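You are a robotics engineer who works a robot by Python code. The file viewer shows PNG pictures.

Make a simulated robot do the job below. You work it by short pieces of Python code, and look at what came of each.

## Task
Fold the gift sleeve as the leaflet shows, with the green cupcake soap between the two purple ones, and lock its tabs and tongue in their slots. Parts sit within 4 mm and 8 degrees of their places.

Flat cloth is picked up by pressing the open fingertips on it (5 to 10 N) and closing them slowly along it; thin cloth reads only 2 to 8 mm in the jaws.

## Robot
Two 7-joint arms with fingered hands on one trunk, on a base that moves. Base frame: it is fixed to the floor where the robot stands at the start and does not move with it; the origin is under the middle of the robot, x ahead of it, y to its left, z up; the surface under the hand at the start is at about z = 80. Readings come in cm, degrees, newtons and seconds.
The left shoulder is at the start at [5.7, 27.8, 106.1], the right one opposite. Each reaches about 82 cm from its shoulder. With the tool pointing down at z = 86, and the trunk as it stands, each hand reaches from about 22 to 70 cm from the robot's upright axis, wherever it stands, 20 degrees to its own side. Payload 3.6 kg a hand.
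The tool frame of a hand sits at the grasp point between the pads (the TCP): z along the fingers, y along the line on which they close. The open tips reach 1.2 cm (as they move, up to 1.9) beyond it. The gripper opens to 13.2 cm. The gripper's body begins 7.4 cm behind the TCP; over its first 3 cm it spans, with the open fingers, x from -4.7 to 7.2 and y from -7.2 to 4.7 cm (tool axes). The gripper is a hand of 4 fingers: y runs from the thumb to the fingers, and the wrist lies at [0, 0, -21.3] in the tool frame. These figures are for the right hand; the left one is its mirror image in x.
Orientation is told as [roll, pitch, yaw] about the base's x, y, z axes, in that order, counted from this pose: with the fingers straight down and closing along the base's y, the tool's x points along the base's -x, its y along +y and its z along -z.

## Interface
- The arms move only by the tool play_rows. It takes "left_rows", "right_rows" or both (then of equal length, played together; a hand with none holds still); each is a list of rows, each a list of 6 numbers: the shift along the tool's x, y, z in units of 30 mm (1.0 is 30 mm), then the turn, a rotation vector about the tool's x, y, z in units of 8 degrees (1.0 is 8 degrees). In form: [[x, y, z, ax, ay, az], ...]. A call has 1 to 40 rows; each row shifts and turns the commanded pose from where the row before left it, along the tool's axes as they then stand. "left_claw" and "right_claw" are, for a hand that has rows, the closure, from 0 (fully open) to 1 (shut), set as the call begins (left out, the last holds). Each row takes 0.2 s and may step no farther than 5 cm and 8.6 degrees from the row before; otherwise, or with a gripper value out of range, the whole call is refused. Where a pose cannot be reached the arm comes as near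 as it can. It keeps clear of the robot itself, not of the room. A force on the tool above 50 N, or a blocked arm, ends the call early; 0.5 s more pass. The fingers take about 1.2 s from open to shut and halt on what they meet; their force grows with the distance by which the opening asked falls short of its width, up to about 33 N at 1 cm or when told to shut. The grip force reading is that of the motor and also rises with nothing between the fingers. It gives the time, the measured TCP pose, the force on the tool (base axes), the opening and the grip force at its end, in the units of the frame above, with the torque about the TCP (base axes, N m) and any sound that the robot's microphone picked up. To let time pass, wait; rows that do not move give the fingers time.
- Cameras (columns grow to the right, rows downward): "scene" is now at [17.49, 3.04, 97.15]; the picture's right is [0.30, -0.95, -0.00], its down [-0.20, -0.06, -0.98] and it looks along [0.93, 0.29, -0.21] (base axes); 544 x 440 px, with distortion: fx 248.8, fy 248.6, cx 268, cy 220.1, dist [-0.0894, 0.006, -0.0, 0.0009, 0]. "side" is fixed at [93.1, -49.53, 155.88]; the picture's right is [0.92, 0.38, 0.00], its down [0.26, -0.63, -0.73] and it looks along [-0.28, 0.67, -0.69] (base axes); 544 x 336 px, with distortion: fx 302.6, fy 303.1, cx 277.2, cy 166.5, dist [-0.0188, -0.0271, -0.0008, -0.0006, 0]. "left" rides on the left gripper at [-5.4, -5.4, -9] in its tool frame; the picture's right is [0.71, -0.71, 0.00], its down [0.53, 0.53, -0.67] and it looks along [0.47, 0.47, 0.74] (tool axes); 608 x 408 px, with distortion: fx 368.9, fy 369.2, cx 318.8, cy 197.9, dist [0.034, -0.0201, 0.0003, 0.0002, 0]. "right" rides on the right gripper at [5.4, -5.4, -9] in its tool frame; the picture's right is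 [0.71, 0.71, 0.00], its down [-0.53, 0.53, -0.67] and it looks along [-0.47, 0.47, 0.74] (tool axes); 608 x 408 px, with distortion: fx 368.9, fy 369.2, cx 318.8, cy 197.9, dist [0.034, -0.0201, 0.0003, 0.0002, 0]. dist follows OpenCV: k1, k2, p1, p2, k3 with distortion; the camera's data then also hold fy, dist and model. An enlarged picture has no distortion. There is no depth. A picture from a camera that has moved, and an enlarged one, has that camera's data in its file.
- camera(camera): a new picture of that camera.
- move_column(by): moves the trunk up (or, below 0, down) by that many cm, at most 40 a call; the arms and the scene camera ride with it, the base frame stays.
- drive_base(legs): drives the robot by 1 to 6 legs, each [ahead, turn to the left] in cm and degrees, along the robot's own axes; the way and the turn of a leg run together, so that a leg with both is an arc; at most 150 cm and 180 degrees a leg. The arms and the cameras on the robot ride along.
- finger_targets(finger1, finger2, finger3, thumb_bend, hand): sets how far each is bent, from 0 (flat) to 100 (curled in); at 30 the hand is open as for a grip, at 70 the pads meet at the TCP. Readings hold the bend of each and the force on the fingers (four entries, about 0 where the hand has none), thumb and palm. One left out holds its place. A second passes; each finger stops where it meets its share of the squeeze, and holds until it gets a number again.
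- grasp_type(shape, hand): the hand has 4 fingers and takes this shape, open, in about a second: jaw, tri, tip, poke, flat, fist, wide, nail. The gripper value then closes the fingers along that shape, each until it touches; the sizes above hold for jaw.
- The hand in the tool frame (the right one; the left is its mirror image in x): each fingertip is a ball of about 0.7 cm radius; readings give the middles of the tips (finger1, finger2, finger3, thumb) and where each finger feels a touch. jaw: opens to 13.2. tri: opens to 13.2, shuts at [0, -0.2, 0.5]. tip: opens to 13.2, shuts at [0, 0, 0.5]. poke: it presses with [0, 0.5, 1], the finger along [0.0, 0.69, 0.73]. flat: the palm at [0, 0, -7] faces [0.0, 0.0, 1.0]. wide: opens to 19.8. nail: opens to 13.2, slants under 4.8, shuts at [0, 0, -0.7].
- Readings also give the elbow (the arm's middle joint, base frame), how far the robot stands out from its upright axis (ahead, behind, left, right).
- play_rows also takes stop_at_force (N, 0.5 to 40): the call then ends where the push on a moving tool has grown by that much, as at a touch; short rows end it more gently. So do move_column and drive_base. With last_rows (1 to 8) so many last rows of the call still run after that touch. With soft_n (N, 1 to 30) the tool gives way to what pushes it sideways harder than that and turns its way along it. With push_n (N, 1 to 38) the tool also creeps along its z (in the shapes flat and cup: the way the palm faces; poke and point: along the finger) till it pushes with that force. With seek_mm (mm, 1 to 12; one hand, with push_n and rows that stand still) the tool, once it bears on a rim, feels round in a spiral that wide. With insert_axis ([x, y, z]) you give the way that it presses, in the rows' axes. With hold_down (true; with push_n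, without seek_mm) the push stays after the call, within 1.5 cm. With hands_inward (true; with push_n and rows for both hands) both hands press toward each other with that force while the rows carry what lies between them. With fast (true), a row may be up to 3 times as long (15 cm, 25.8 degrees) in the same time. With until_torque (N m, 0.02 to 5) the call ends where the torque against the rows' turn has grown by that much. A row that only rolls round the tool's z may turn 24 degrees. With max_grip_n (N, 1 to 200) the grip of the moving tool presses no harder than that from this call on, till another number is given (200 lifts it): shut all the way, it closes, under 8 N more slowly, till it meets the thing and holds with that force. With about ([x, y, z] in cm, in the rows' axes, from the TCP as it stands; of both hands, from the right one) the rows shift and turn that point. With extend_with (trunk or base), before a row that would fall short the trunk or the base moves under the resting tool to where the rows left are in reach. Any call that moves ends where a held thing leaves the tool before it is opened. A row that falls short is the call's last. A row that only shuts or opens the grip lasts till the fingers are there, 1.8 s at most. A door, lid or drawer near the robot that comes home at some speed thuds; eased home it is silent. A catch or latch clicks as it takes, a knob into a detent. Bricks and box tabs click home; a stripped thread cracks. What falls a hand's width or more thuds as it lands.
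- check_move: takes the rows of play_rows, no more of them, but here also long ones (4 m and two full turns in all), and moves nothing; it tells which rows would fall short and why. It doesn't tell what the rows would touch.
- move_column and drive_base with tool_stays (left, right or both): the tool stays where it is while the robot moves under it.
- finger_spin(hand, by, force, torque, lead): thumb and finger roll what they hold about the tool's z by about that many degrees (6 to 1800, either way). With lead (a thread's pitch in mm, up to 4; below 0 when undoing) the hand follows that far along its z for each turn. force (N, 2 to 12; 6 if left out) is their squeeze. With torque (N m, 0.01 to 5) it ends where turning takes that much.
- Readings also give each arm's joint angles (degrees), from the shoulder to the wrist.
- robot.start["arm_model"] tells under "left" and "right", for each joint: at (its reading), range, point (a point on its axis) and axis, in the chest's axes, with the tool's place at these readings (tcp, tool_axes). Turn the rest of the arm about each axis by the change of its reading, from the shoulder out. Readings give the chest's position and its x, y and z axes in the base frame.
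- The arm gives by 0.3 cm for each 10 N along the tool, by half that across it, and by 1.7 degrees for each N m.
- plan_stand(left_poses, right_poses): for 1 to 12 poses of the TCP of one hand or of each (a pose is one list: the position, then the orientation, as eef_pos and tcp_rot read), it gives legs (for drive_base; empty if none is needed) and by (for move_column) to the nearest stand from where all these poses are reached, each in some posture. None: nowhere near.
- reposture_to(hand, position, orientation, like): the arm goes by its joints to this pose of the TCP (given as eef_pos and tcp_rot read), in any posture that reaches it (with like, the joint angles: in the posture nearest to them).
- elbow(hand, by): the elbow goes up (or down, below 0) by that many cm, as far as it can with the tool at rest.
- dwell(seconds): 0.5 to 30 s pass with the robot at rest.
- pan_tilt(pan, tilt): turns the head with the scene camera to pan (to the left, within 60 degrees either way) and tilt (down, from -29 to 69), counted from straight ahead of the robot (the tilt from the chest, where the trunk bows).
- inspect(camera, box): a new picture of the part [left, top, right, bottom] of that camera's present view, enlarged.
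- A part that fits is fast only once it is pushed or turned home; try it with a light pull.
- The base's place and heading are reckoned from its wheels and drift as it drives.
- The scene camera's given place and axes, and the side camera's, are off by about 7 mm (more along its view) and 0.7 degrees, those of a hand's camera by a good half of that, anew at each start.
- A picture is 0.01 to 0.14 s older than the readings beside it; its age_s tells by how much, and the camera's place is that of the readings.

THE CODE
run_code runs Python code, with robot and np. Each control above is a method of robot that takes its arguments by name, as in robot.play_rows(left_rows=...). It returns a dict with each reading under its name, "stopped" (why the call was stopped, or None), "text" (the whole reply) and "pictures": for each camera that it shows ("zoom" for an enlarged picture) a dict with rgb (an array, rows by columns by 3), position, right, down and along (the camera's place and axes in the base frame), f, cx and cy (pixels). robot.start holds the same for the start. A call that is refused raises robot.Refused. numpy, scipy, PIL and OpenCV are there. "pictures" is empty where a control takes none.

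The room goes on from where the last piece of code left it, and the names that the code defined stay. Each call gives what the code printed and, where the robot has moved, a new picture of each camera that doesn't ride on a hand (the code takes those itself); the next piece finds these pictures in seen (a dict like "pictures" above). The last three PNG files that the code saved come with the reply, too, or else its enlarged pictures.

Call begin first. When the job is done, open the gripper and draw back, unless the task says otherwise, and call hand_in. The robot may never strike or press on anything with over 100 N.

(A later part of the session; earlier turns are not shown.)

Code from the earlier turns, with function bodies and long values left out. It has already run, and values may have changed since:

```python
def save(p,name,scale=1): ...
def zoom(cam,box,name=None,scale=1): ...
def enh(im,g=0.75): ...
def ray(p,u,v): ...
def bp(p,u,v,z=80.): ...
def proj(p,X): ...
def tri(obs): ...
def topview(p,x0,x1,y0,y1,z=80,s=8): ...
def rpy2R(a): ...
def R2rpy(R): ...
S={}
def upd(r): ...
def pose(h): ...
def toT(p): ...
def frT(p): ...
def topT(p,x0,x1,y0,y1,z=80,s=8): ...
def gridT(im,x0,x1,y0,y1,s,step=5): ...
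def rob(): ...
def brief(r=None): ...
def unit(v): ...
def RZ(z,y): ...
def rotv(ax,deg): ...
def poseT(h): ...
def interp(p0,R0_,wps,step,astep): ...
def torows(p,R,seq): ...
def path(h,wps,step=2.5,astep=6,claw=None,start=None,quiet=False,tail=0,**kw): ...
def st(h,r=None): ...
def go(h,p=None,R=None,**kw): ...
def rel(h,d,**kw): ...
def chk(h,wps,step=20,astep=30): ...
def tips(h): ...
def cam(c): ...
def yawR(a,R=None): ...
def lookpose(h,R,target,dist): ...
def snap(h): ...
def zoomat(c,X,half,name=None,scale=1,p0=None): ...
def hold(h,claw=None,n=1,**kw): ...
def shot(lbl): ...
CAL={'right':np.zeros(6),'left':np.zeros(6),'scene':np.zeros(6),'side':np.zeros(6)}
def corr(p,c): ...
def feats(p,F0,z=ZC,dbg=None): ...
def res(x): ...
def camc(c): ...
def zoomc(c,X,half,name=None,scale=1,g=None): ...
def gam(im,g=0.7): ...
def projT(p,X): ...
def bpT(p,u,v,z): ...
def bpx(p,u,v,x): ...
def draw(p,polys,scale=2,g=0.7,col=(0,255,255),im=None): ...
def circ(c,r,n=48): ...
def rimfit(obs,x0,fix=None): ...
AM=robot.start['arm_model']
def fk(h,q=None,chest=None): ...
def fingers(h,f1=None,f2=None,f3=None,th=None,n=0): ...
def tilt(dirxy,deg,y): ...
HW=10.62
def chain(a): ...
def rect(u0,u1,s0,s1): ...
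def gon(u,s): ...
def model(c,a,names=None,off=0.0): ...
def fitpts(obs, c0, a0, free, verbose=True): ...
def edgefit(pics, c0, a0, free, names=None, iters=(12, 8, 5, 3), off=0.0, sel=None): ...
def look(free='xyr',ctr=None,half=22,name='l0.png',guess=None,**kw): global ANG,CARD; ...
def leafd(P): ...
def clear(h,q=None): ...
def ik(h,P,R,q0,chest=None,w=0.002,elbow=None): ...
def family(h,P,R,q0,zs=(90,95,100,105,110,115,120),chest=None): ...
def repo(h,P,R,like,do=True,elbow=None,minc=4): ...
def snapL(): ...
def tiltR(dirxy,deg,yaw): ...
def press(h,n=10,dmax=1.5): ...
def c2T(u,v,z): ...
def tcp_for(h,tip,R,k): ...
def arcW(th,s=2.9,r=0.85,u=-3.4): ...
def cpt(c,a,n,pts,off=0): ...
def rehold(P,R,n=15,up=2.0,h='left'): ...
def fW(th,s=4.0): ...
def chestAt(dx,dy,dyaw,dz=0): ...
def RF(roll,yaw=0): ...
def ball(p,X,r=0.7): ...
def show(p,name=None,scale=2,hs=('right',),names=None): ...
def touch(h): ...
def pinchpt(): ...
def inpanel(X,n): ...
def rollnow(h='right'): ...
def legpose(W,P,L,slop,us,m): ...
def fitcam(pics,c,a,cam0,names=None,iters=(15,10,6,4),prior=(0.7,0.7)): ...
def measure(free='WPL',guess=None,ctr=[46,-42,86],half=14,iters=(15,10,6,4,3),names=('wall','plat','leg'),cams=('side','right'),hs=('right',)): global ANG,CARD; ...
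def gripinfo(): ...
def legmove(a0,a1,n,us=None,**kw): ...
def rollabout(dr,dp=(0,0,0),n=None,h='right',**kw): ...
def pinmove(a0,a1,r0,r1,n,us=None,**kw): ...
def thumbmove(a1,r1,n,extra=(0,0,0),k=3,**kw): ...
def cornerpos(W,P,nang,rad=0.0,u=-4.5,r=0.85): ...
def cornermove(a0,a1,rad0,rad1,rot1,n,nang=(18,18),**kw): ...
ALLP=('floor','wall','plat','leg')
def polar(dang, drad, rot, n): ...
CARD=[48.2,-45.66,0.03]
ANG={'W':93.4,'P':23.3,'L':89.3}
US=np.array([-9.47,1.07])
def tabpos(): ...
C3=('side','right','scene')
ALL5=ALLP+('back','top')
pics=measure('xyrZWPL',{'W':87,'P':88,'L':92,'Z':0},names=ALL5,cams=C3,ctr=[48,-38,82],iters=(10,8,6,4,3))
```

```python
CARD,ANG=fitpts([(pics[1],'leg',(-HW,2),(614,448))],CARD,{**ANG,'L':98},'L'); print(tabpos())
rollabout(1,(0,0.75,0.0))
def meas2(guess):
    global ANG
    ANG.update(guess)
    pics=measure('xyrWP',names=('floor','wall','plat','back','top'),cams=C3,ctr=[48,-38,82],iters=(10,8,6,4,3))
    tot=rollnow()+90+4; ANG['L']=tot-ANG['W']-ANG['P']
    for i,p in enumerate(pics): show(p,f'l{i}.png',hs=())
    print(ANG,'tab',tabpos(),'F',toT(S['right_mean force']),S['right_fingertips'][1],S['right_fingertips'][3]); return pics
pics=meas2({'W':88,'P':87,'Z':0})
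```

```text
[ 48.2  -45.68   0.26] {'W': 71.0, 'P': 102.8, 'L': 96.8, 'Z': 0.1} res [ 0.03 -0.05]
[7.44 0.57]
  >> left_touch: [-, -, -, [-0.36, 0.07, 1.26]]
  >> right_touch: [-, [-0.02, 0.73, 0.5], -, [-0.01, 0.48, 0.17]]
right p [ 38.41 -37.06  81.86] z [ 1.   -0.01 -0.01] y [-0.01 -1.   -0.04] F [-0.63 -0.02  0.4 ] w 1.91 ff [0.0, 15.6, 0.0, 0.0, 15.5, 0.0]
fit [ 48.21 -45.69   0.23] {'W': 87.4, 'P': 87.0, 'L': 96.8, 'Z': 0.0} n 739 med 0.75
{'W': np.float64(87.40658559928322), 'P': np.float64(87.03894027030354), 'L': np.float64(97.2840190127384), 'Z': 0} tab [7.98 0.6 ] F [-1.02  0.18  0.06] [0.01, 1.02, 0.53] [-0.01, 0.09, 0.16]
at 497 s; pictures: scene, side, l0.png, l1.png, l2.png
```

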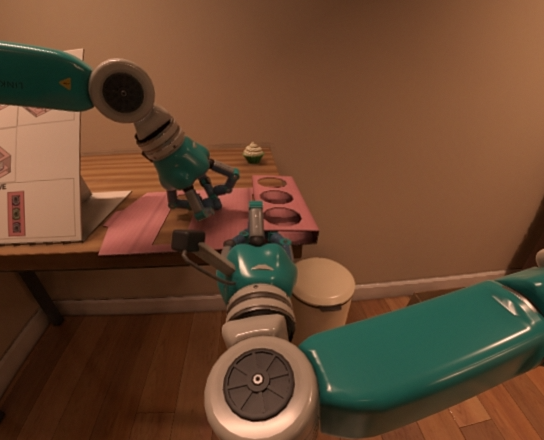

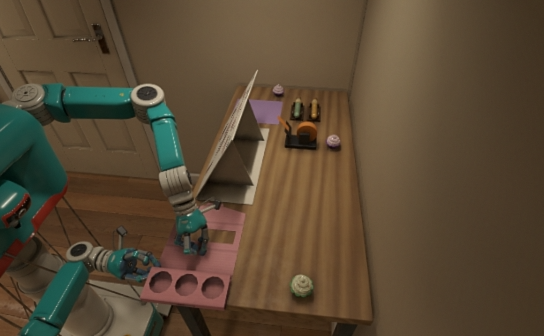

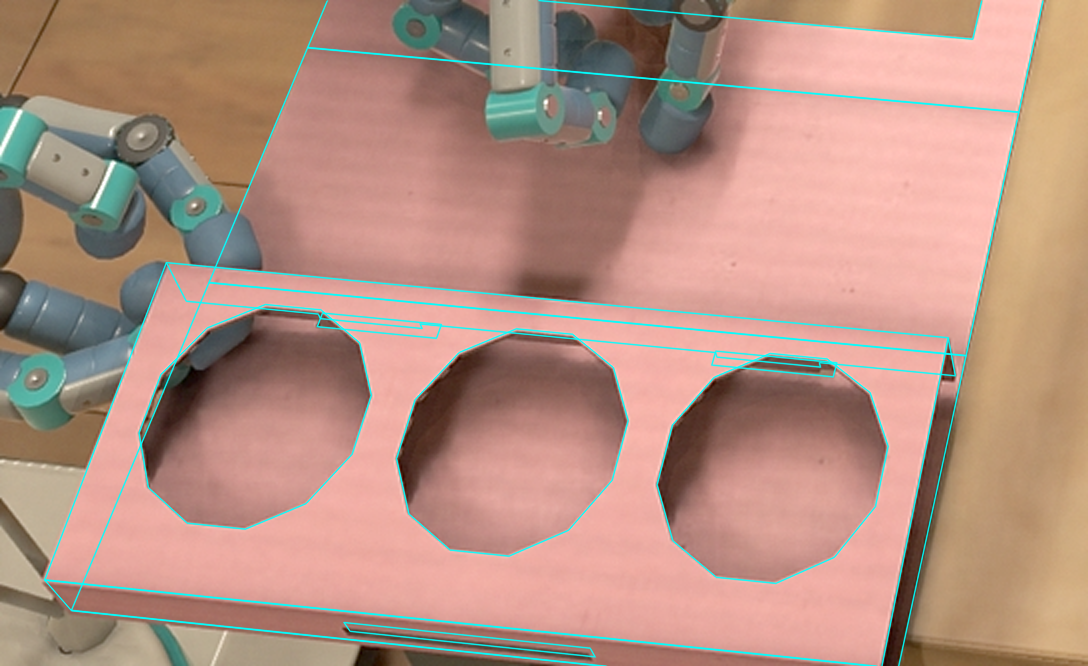

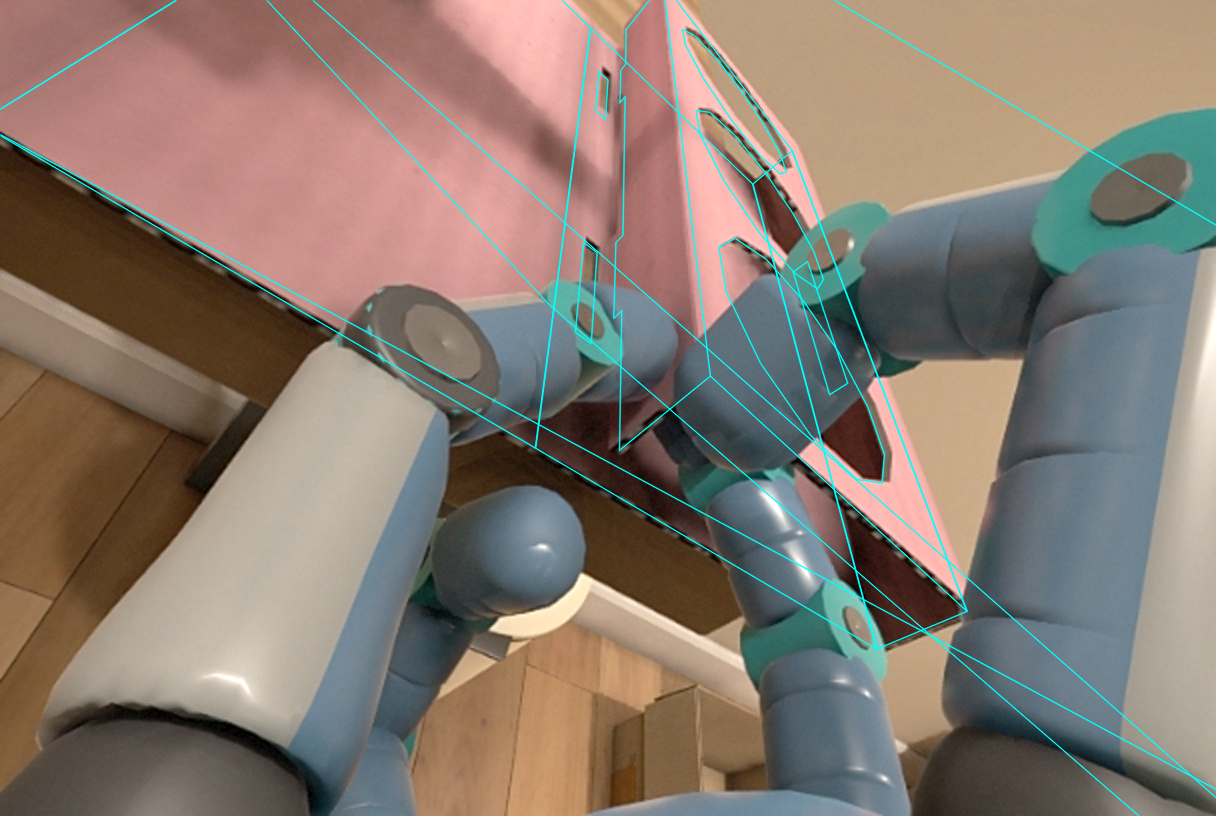

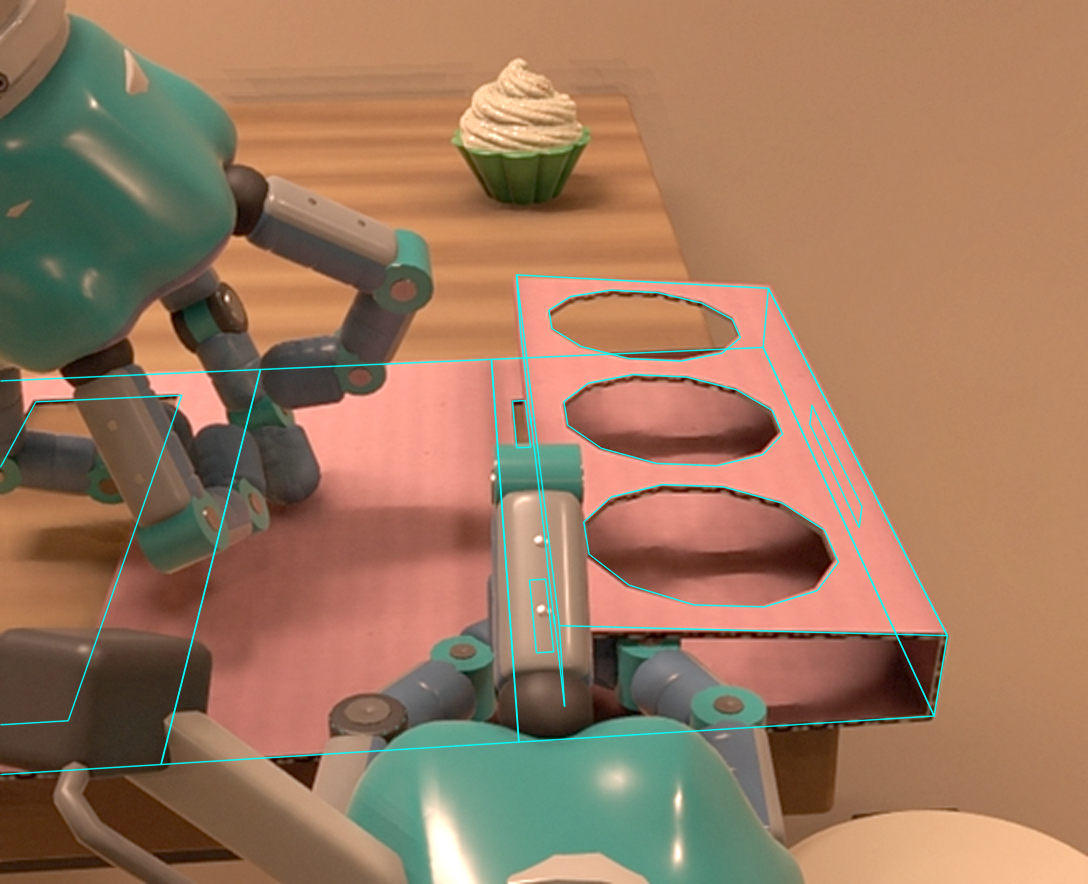

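```python
print(CARD,ANG)
brief()
```

```text
[np.float64(48.20614052817116), np.float64(-45.68639569815682), np.float64(0.23313443000548909)] {'W': np.float64(87.40658559928322), 'P': np.float64(87.03894027030354), 'L': np.float64(97.2840190127384), 'Z': 0}
left T [ 48.75 -30.85  81.44] rot [-17.9, 23.6, 102.4] F [ 2.43 -0.61 27.8 ] w 0.02 elbow [ 28.07   1.48 108.09] q [79.5, 38.3, -83.6, 85.1, -100.4, 46.2, 66.6]
right T [ 38.41 -37.06  81.86] rot [-80.8, 87.7, 115.2] F [-0.63 -0.02  0.4 ] w 1.91 elbow [ 18.41 -65.17  87.7 ] q [46.1, 12.9, -87.3, 97.2, 133.3, 96.4, 9.2]
at 497 s; pictures: none, as the robot has not moved
```

```python
pics=meas2({})
gripinfo()
```

```text
fit [ 48.21 -45.71   0.25] {'W': 87.9, 'P': 86.6, 'L': 97.3, 'Z': 0.0} n 738 med 0.75
{'W': np.float64(87.87350678398181), 'P': np.float64(86.61643132451965), 'L': np.float64(97.23960677382371), 'Z': 0} tab [8.  0.6] F [-1.02  0.18  0.06] [0.01, 1.02, 0.53] [-0.01, 0.09, 0.16]
tips in leg [[-9.25, 1.12, 0.37], [-9.61, 1.07, -0.56]] roll 177.7 slop -4.0 F [-1.02  0.18  0.06] tq [ 0.01 -0.02 -0.05] [0.01, 1.02, 0.53] [-0.01, 0.09, 0.16]
at 497 s; pictures: l0.png, l1.png, l2.png
```

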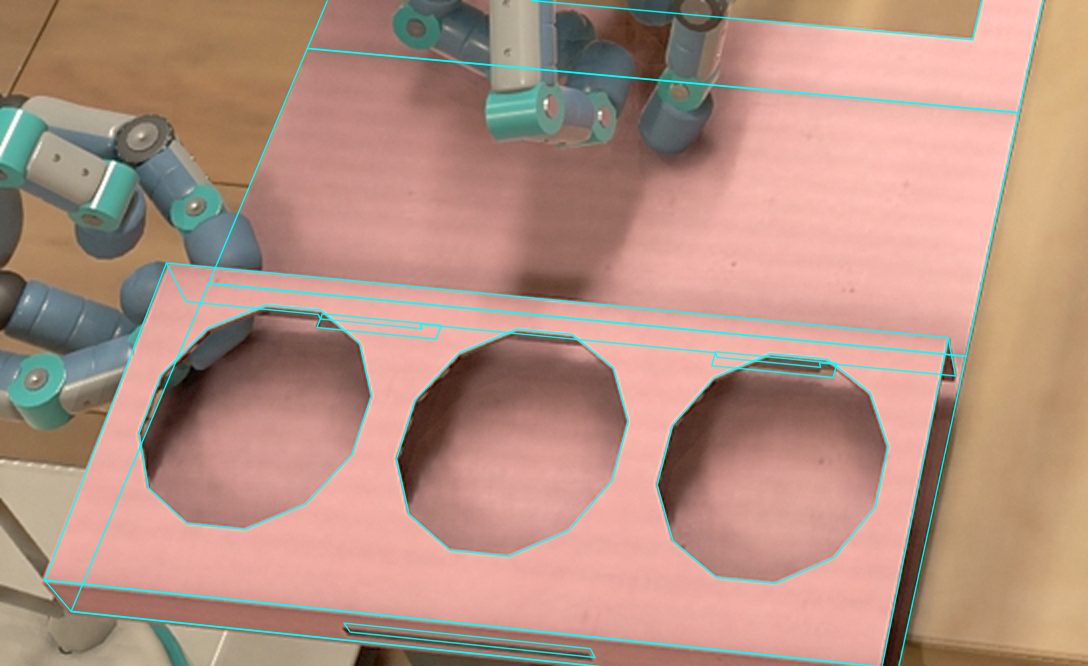

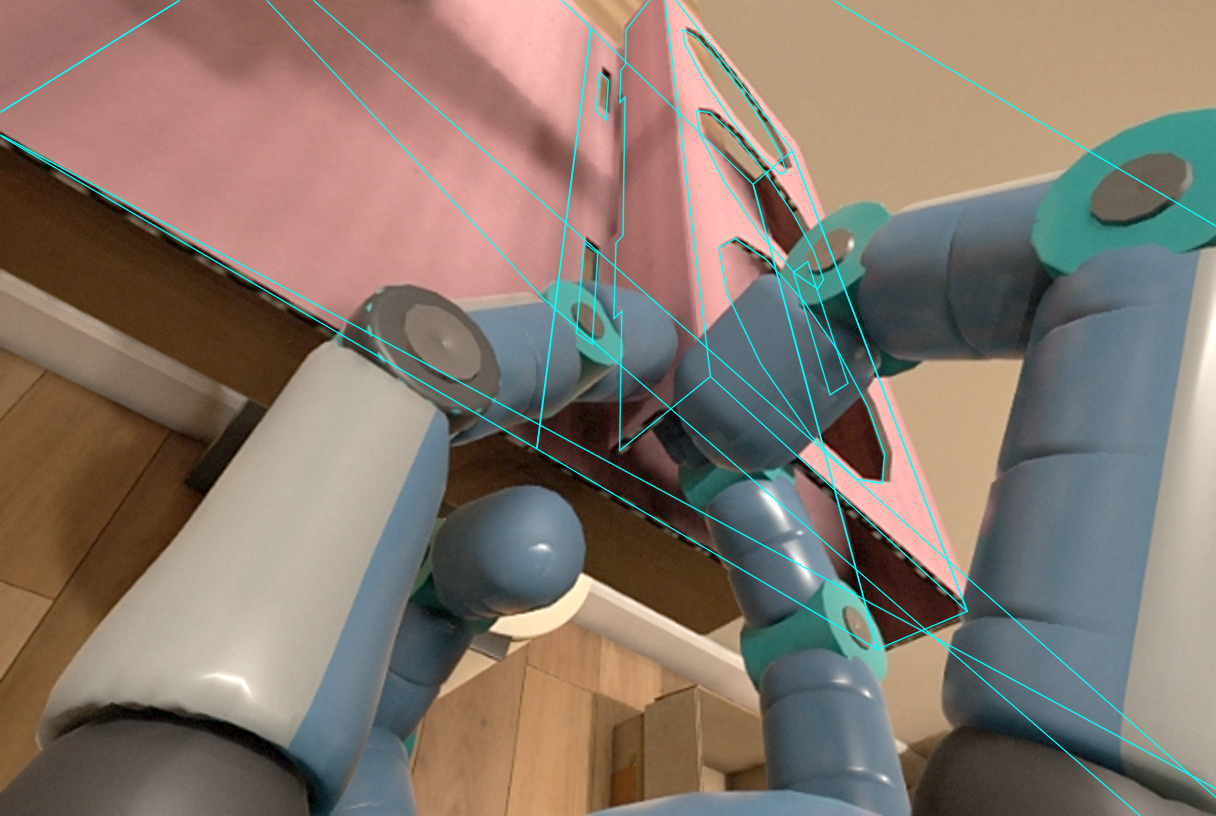

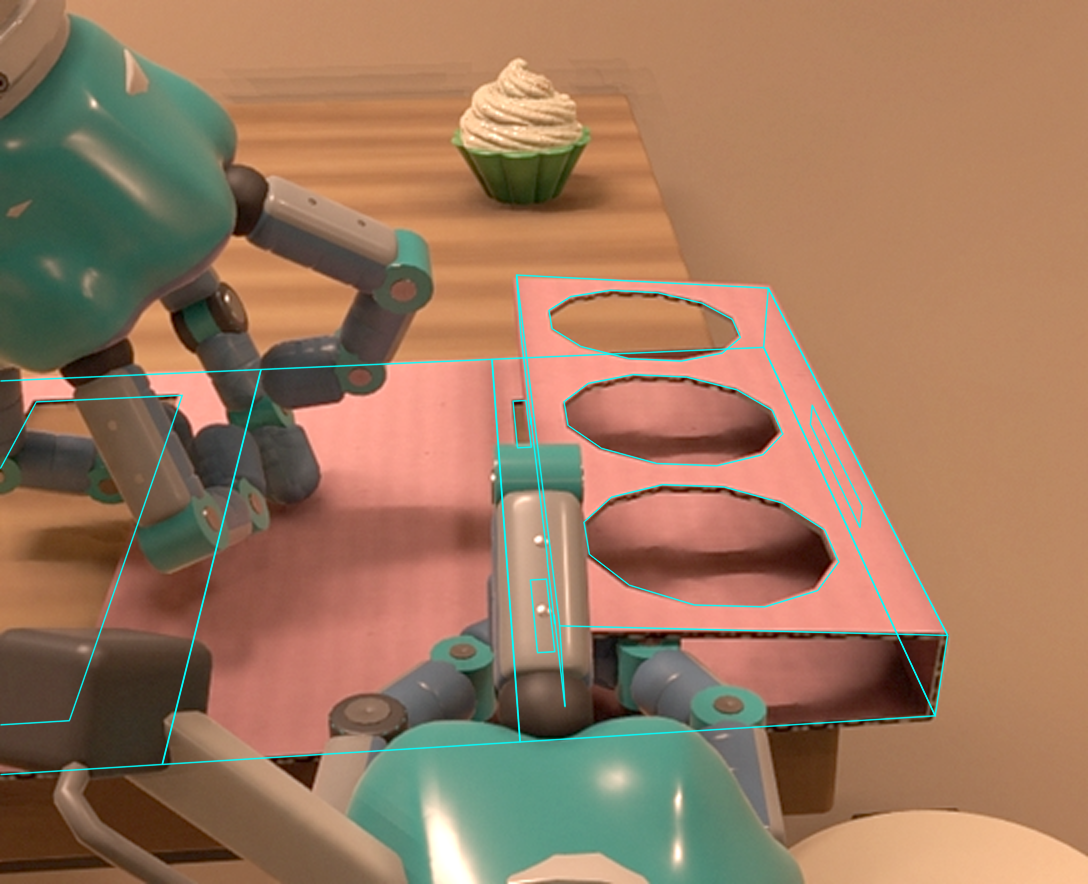

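```python
r=rollabout(-2,(0,0.2,-0.35))
pics=meas2({'P':89,'W':88})
gripinfo()
z=zoomc('right',cpt(CARD,ANG,'floor',(0,8.23))[0],6,'z.png',2)
```

```text
>> left_touch: [-, -, -, [-0.4, 0.03, 1.33]]
  >> right_touch: [-, [-0.04, 0.65, 0.51], -, [-0.03, 0.45, 0.07]]
right p [ 38.48 -36.9   81.38] z [ 1. -0. -0.] y [-0.   -1.   -0.07] F [-1.04 -0.01  0.2 ] w 1.91 ff [0.0, 15.5, 0.1, 0.0, 15.9, 0.1]
fit [ 48.21 -45.72   0.29] {'W': 91.6, 'P': 85.7, 'L': 97.2, 'Z': 0.0} n 735 med 0.8
{'W': np.float64(91.60205015153899), 'P': np.float64(85.70282528838932), 'L': np.float64(92.39515729422281), 'Z': 0} tab [8.24 0.19] F [-0.68  0.67 -0.04] [-0.06, 1.07, 0.5] [-0.01, 0.09, 0.16]
tips in leg [[-9.2, 1.29, 0.44], [-9.53, 1.17, -0.54]] roll 175.7 slop -4.0 F [-0.68  0.67 -0.04] tq [-0.03 -0.02 -0.06] [-0.06, 1.07, 0.5] [-0.01, 0.09, 0.16]
at 498 s; pictures: scene, side, l1.png, l2.png, z.png
```

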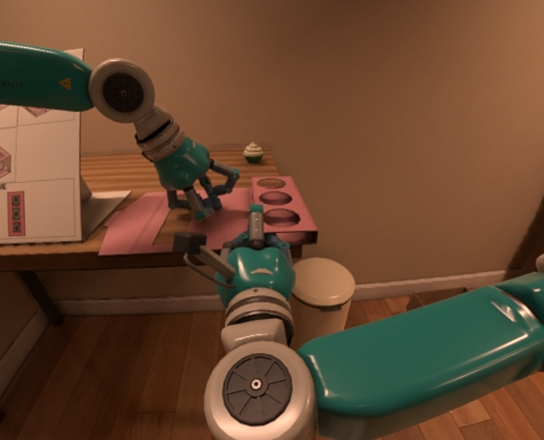

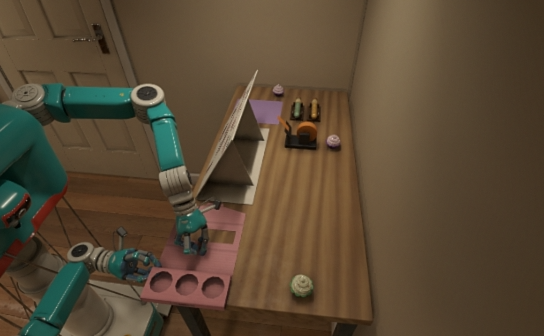

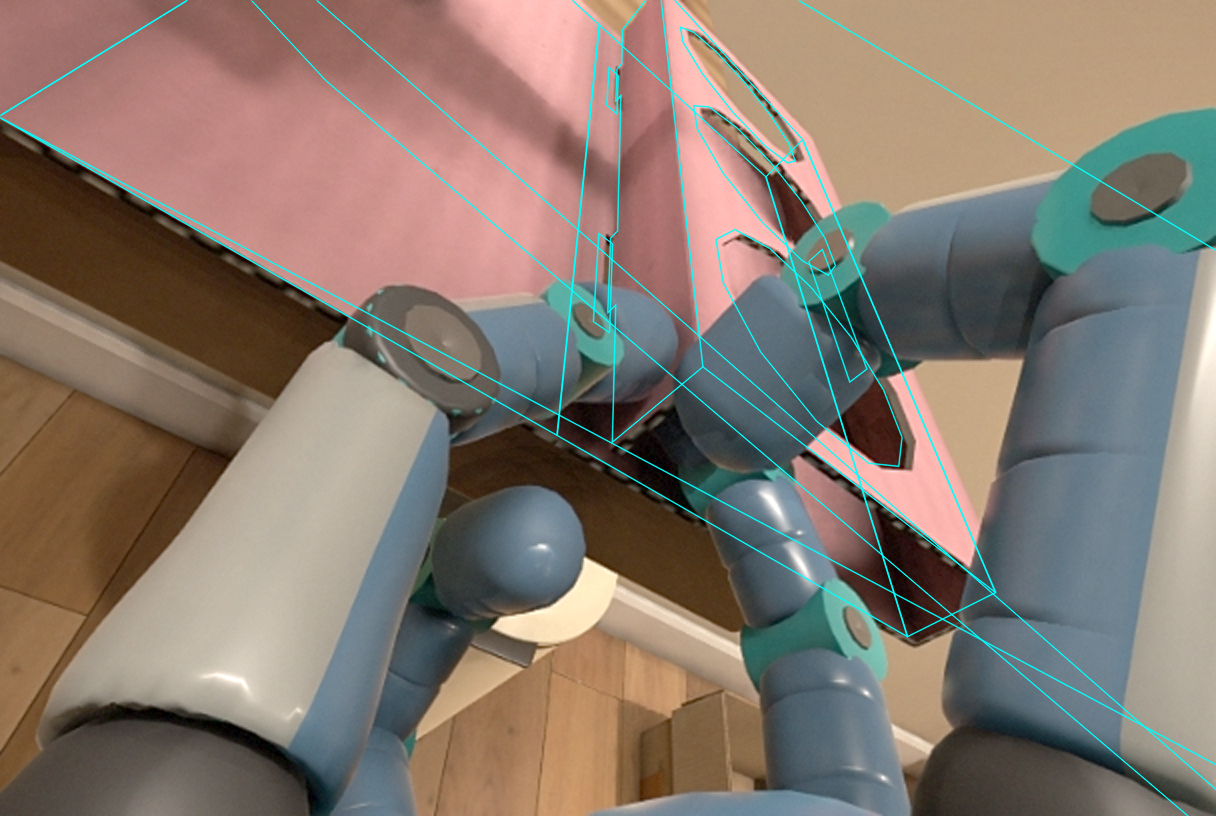

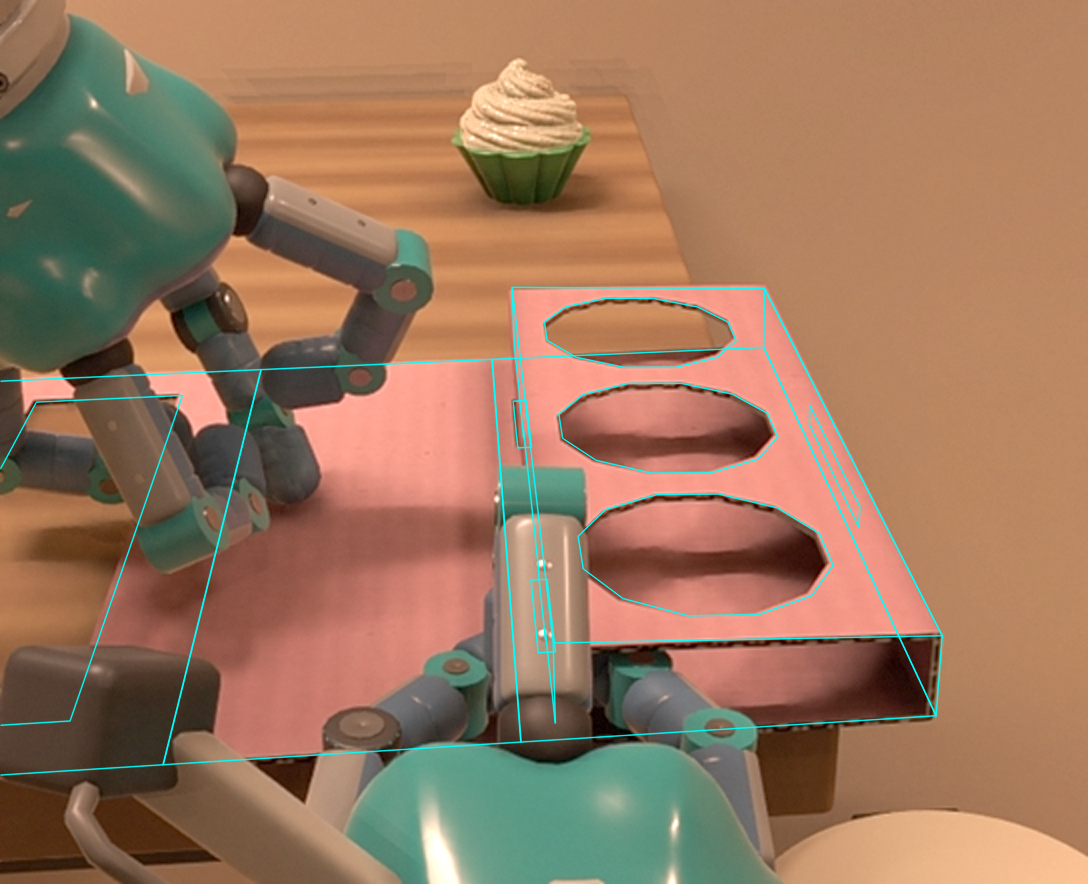

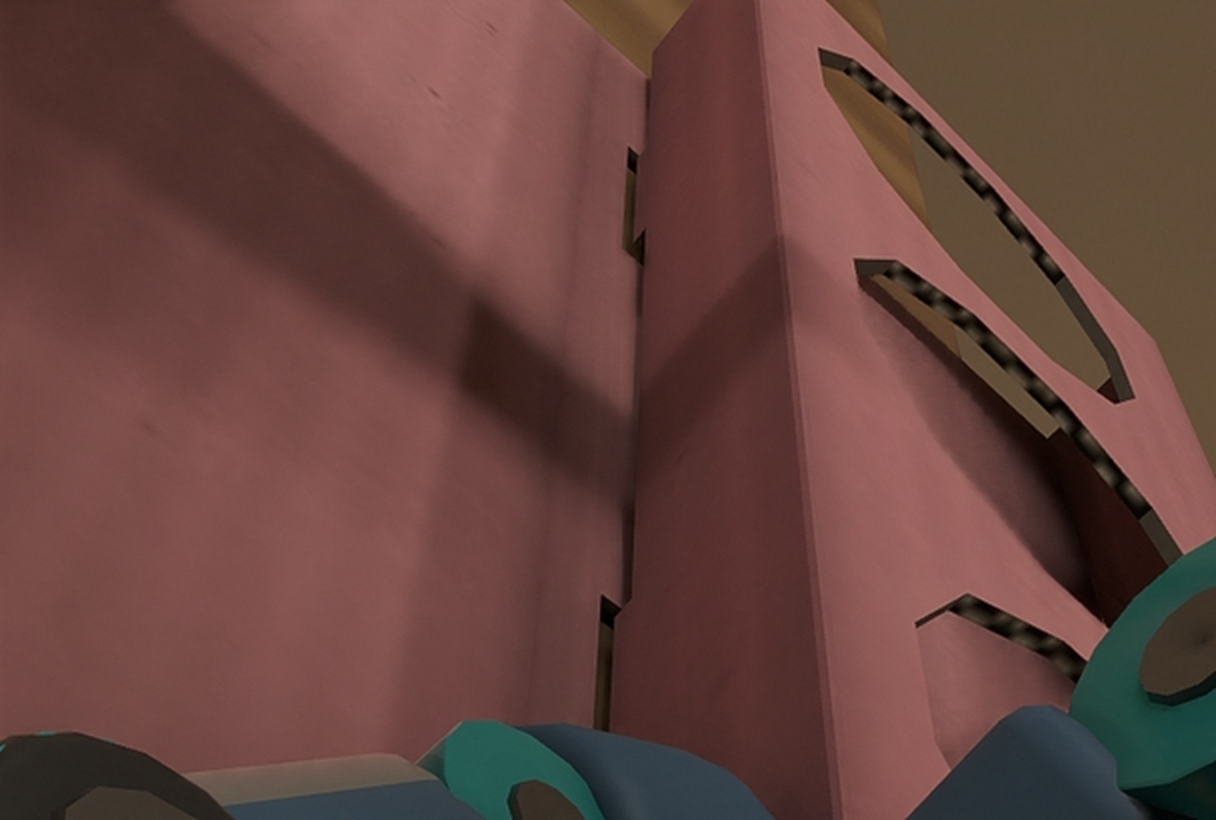

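```python
def snd(r):
    return [l for l in r['text'].split('\n') if any(w in l.lower() for w in('sound','click','thud','heard','crack'))]
for k in range(3):
    r=rollabout(0,(0,0.0,-0.12),quiet=True)
    print(poseT('right')[0],toT(S['right_mean force']),snd(r),r['stopped'])
    if snd(r) or toT(S['right_mean force'])[2]>5: break
print(r['text'])
z=zoomc('right',cpt(CARD,ANG,'floor',(0,8.23))[0],6,'z.png',2)
```

```text
[ 38.41 -37.03  81.41] [-0.5   0.7   0.43] [] None
[ 38.41 -36.77  81.18] [-0.58  0.9   1.44] ['heard: click, click'] None
time: 499.6
left_eef_pos: [55.48, -15.83, 81.44]
left_tcp_rot: [-17.9, 23.6, 102.4]
left_contact_force: [3.4, 0.9, 27.9]
left_mean force: [3.31, 0.28, 27.66]
left_still pressing with: 24
left_torque: [0.01, -0.13, -0.02]
left_grip_width: 0.02
left_grip_force: 0.0
left_shape: poke
left_bend: [77.0, 77.0, 77.0, 91.0]
left_finger forces: [0.1, 0.0, 0.0, 0.1, 28.0, 0.0]
left_fingertips: [[-1.93, 0.03, -2.75], [0.06, 2.03, -2.7], [1.95, -0.02, -2.73], [0.05, 0.0, 0.55]]
left_touch: [-, -, -, [-0.43, -0.02, 1.36]]
left_joint angles: [79.5, 38.3, -83.6, 85.1, -100.4, 46.2, 66.6]
left_elbow: [26.51, 9.34, 108.09]
right_eef_pos: [47.23, -24.43, 81.18]
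right_tcp_rot: [-90.2, 85.8, 106.2]
right_contact_force: [-0.8, 0.7, 1.8]
right_mean force: [-0.81, 0.7, 1.44]
right_torque: [-0.04, 0.0, -0.08]
right_grip_width: 1.91
right_grip_force: 15.5
right_shape: fingers
right_bend: [76.0, 68.0, 76.0, 78.0]
right_finger forces: [0.1, 15.4, 0.0, 0.0, 16.0, 0.1]
right_fingertips: [[2.01, 0.0, -2.64], [0.0, 1.06, 0.5], [-1.94, -0.06, -2.67], [-0.01, 0.09, 0.16]]
right_touch: [-, [-0.04, 0.66, 0.53], -, [0.03, 0.49, 0.17]]
right_joint angles: [45.3, 12.5, -87.3, 95.9, 132.1, 95.4, 11.8]
right_elbow: [35.71, -57.24, 87.67]
right joints allow a turn about the tool's z of: [180.0, -210.0]
trunk travel left (down, up): [-37.8, 29.8]
robot x, y, heading: [3.07, -36.11, 15.7]
stands out: [60.3, 26.0, 44.5, 36.0]
chest position: [4.1, -35.88, 110.11]
chest axes: [[0.962, 0.269, -0.0465], [-0.2693, 0.9631, 0.0001], [0.0448, 0.0124, 0.9989]]
head pan, tilt: [-5.1, 30.0]
heard: click, click
at 500 s; pictures: scene, side, z.png
```

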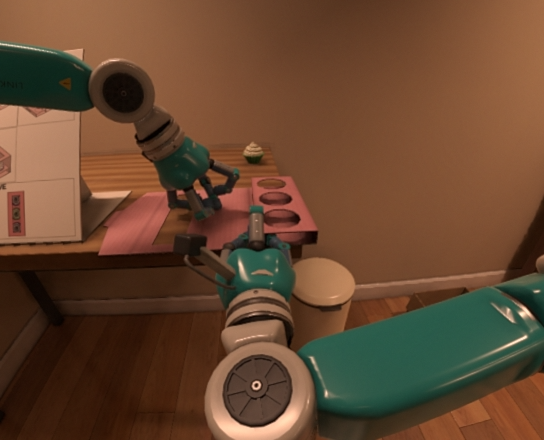

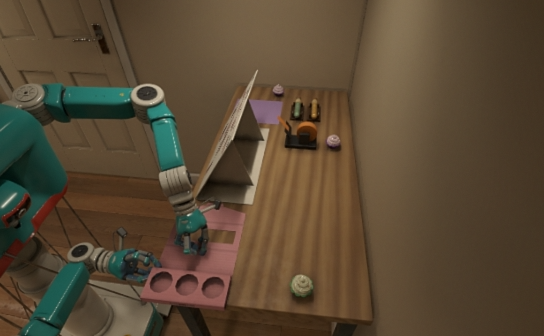

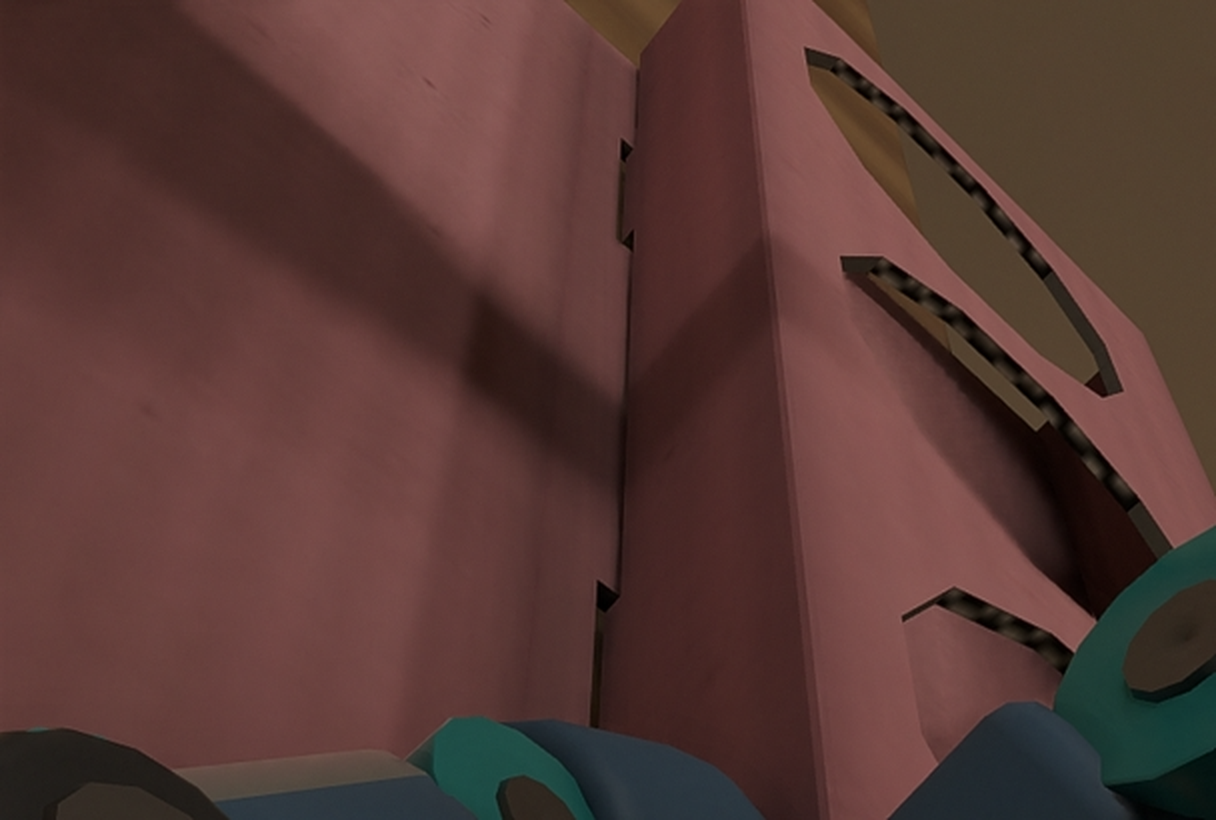

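```python
r=rollabout(0,(0,0.0,-0.1),quiet=True); print(poseT('right')[0],toT(S['right_mean force']),snd(r))
r=fingers('right',None,63,None,70); print(snd(r))
r=fingers('right',None,61,None,64); print(snd(r))
r=rel('right',[-4,0,0.1],step=0.5); print(snd(r))
ANG.update(W=90,P=90,L=90)
pics=measure('xyrWP',names=('floor','wall','plat','back','top'),cams=C3,ctr=[48,-38,82],iters=(10,8,6,4,3),hs=())
print(tabpos())
```

```text
[ 38.38 -36.77  81.15] [-0.46 -0.71  1.95] []
right bend [76.0, 65.0, 76.0, 72.0] tips [[2.01, 0.0, -2.64], [0.03, 1.48, 0.59], [-1.94, -0.06, -2.67], [-0.05, -1.34, 0.83]] ff [0.1, 0.4, 0.0, 0.1, 0.0, 0.1]
[]
right bend [76.0, 63.0, 76.0, 65.0] tips [[2.01, 0.0, -2.64], [0.0, 1.76, 0.82], [-1.94, -0.06, -2.67], [0.0, -1.34, 0.25]] ff [0.1, 0.4, 0.0, 0.0, 0.1, 0.0]
[]
  >> left_touch: [-, -, -, [-0.44, -0.05, 1.28]]
right p [ 34.43 -36.78  81.19] z [ 1. -0. -0.] y [-0.   -1.   -0.08] F [-0.3  0.4 -0.4] w 2.31 ff [0.0, 0.0, 0.1, 0.0, 0.1, 0.1]
[]
fit [ 48.19 -45.68   0.18] {'W': 92.1, 'P': 87.1, 'L': 90.0, 'Z': 0.0} n 742 med 0.74
[ 8.29 -0.07]
at 505 s; pictures: scene, side, l0.png, l1.png, l2.png
```

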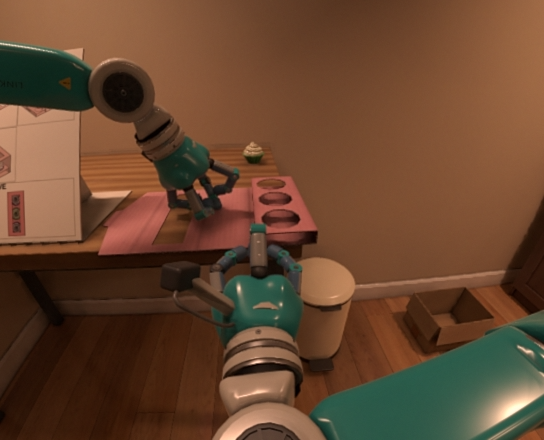

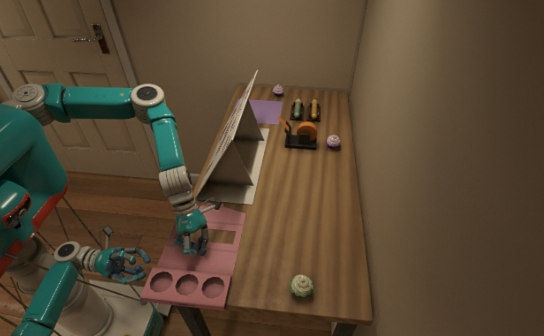

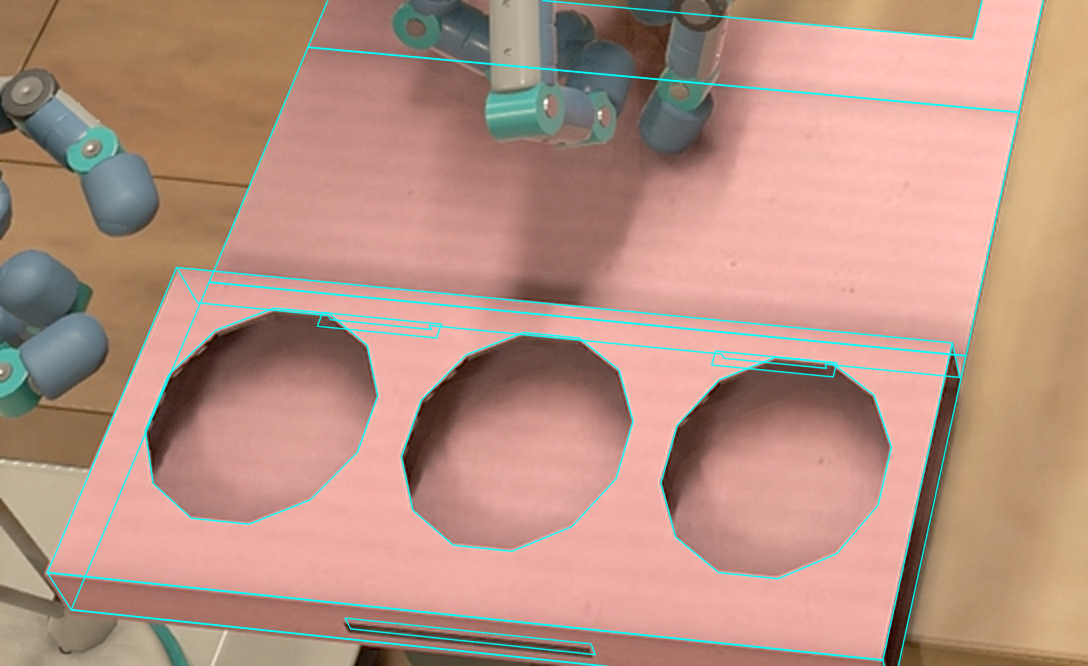

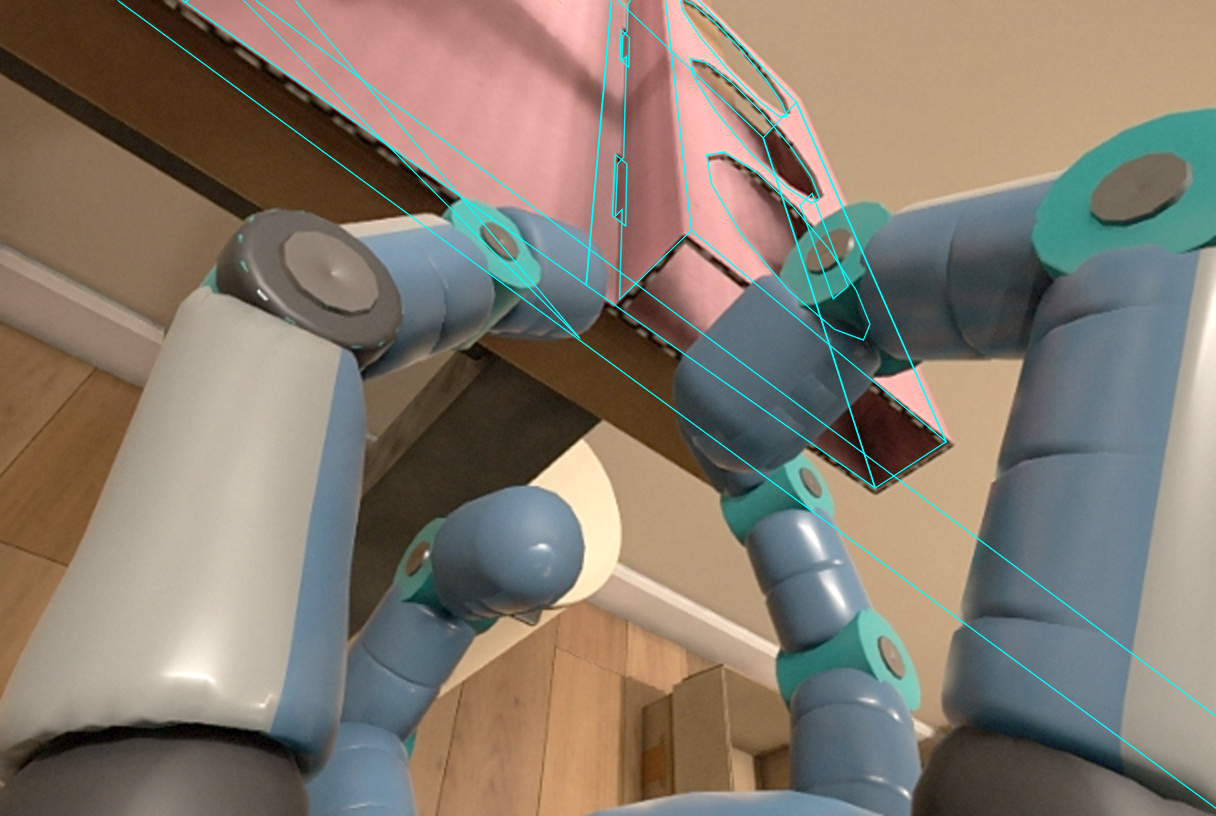

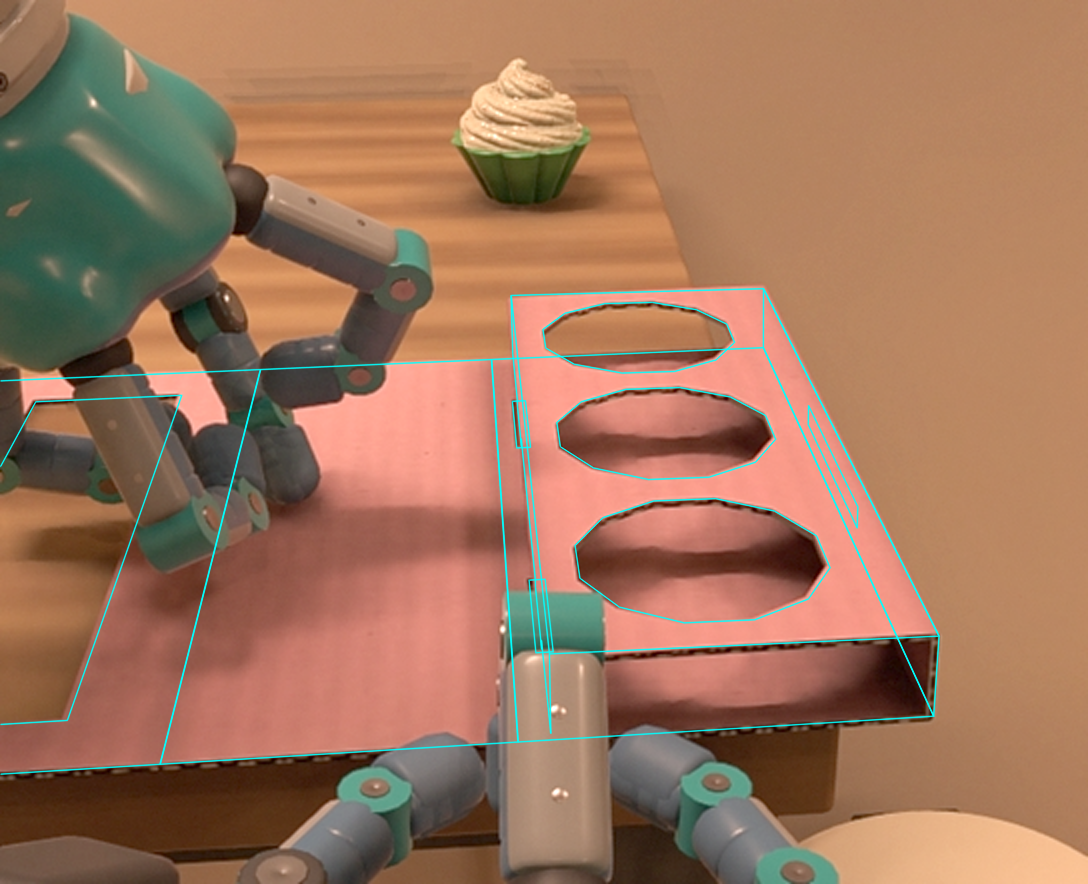

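```python
r=rel('left',[0,0,4],step=0.3); 
r=rel('left',[-4,0,8],step=2)
r=rel('right',[-4,-8,6],step=2)
print(CAL)
```

```text
left p [ 48.51 -30.53  83.67] z [ 0.26 -0.39 -0.88] y [-0.96 -0.06 -0.26] F [0.74 0.41 0.5 ] w 0.02 ff [0.0, 0.1, 0.0, 0.0, 0.1, 0.0]
left p [ 44.33 -30.68  91.54] z [ 0.26 -0.39 -0.88] y [-0.96 -0.06 -0.26] F [ 0.41  1.03 -1.  ] w 0.02 ff [0.0, 0.0, 0.0, 0.1, 0.1, 0.0]
right p [ 30.41 -44.9   87.33] z [ 1. -0. -0.] y [-0.   -1.   -0.07] F [ 0.01 -0.32  0.  ] w 2.31 ff [0.0, 0.1, 0.0, 0.0, 0.0, 0.0]
{'right': array([ 0.14,  0.36,  0.52,  0.43,  0.2 , -0.1 ]), 'left': array([0., 0., 0., 0., 0., 0.]), 'scene': array([-0.17, -0.39, -0.59,  0.17, -0.78,  0.06]), 'side': array([-1.04, -0.82, -0.33, -0.08,  0.45,  0.07])}
at 512 s; pictures: scene, side
```

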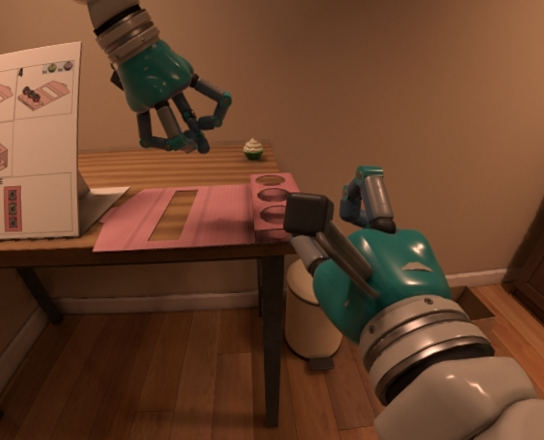

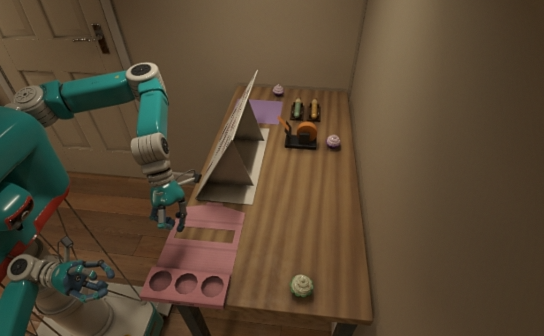

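```python
pics=measure('xyr',names=('floor','wall','plat','back','top'),cams=('side','scene'),ctr=[48,-33,82],half=18,iters=(12,8,6,4,3),hs=())
print(AM['left']['range'],AM['right']['range'])
z=zoomc('side',[75,35,82],35,'z.png',2)
print(S['stands out'],rob())
```

```text
fit [ 47.89 -45.41   0.1 ] {'W': 92.1, 'P': 87.1, 'L': 90.0, 'Z': 0.0} n 654 med 0.5
[[-66.0, 170.0], [-23.0, 147.0], [-147.0, 147.0], [2.0, 144.0], [-164.0, 164.0], [-115.0, 115.0], [-172.0, 172.0]] [[-66.0, 170.0], [-23.0, 147.0], [-147.0, 147.0], [2.0, 144.0], [-164.0, 164.0], [-115.0, 115.0], [-172.0, 172.0]]
[56.2, 26.0, 46.6, 43.4] [ -7.25 -35.51  -0.7 ]
at 512 s; pictures: l0.png, l1.png, z.png
```

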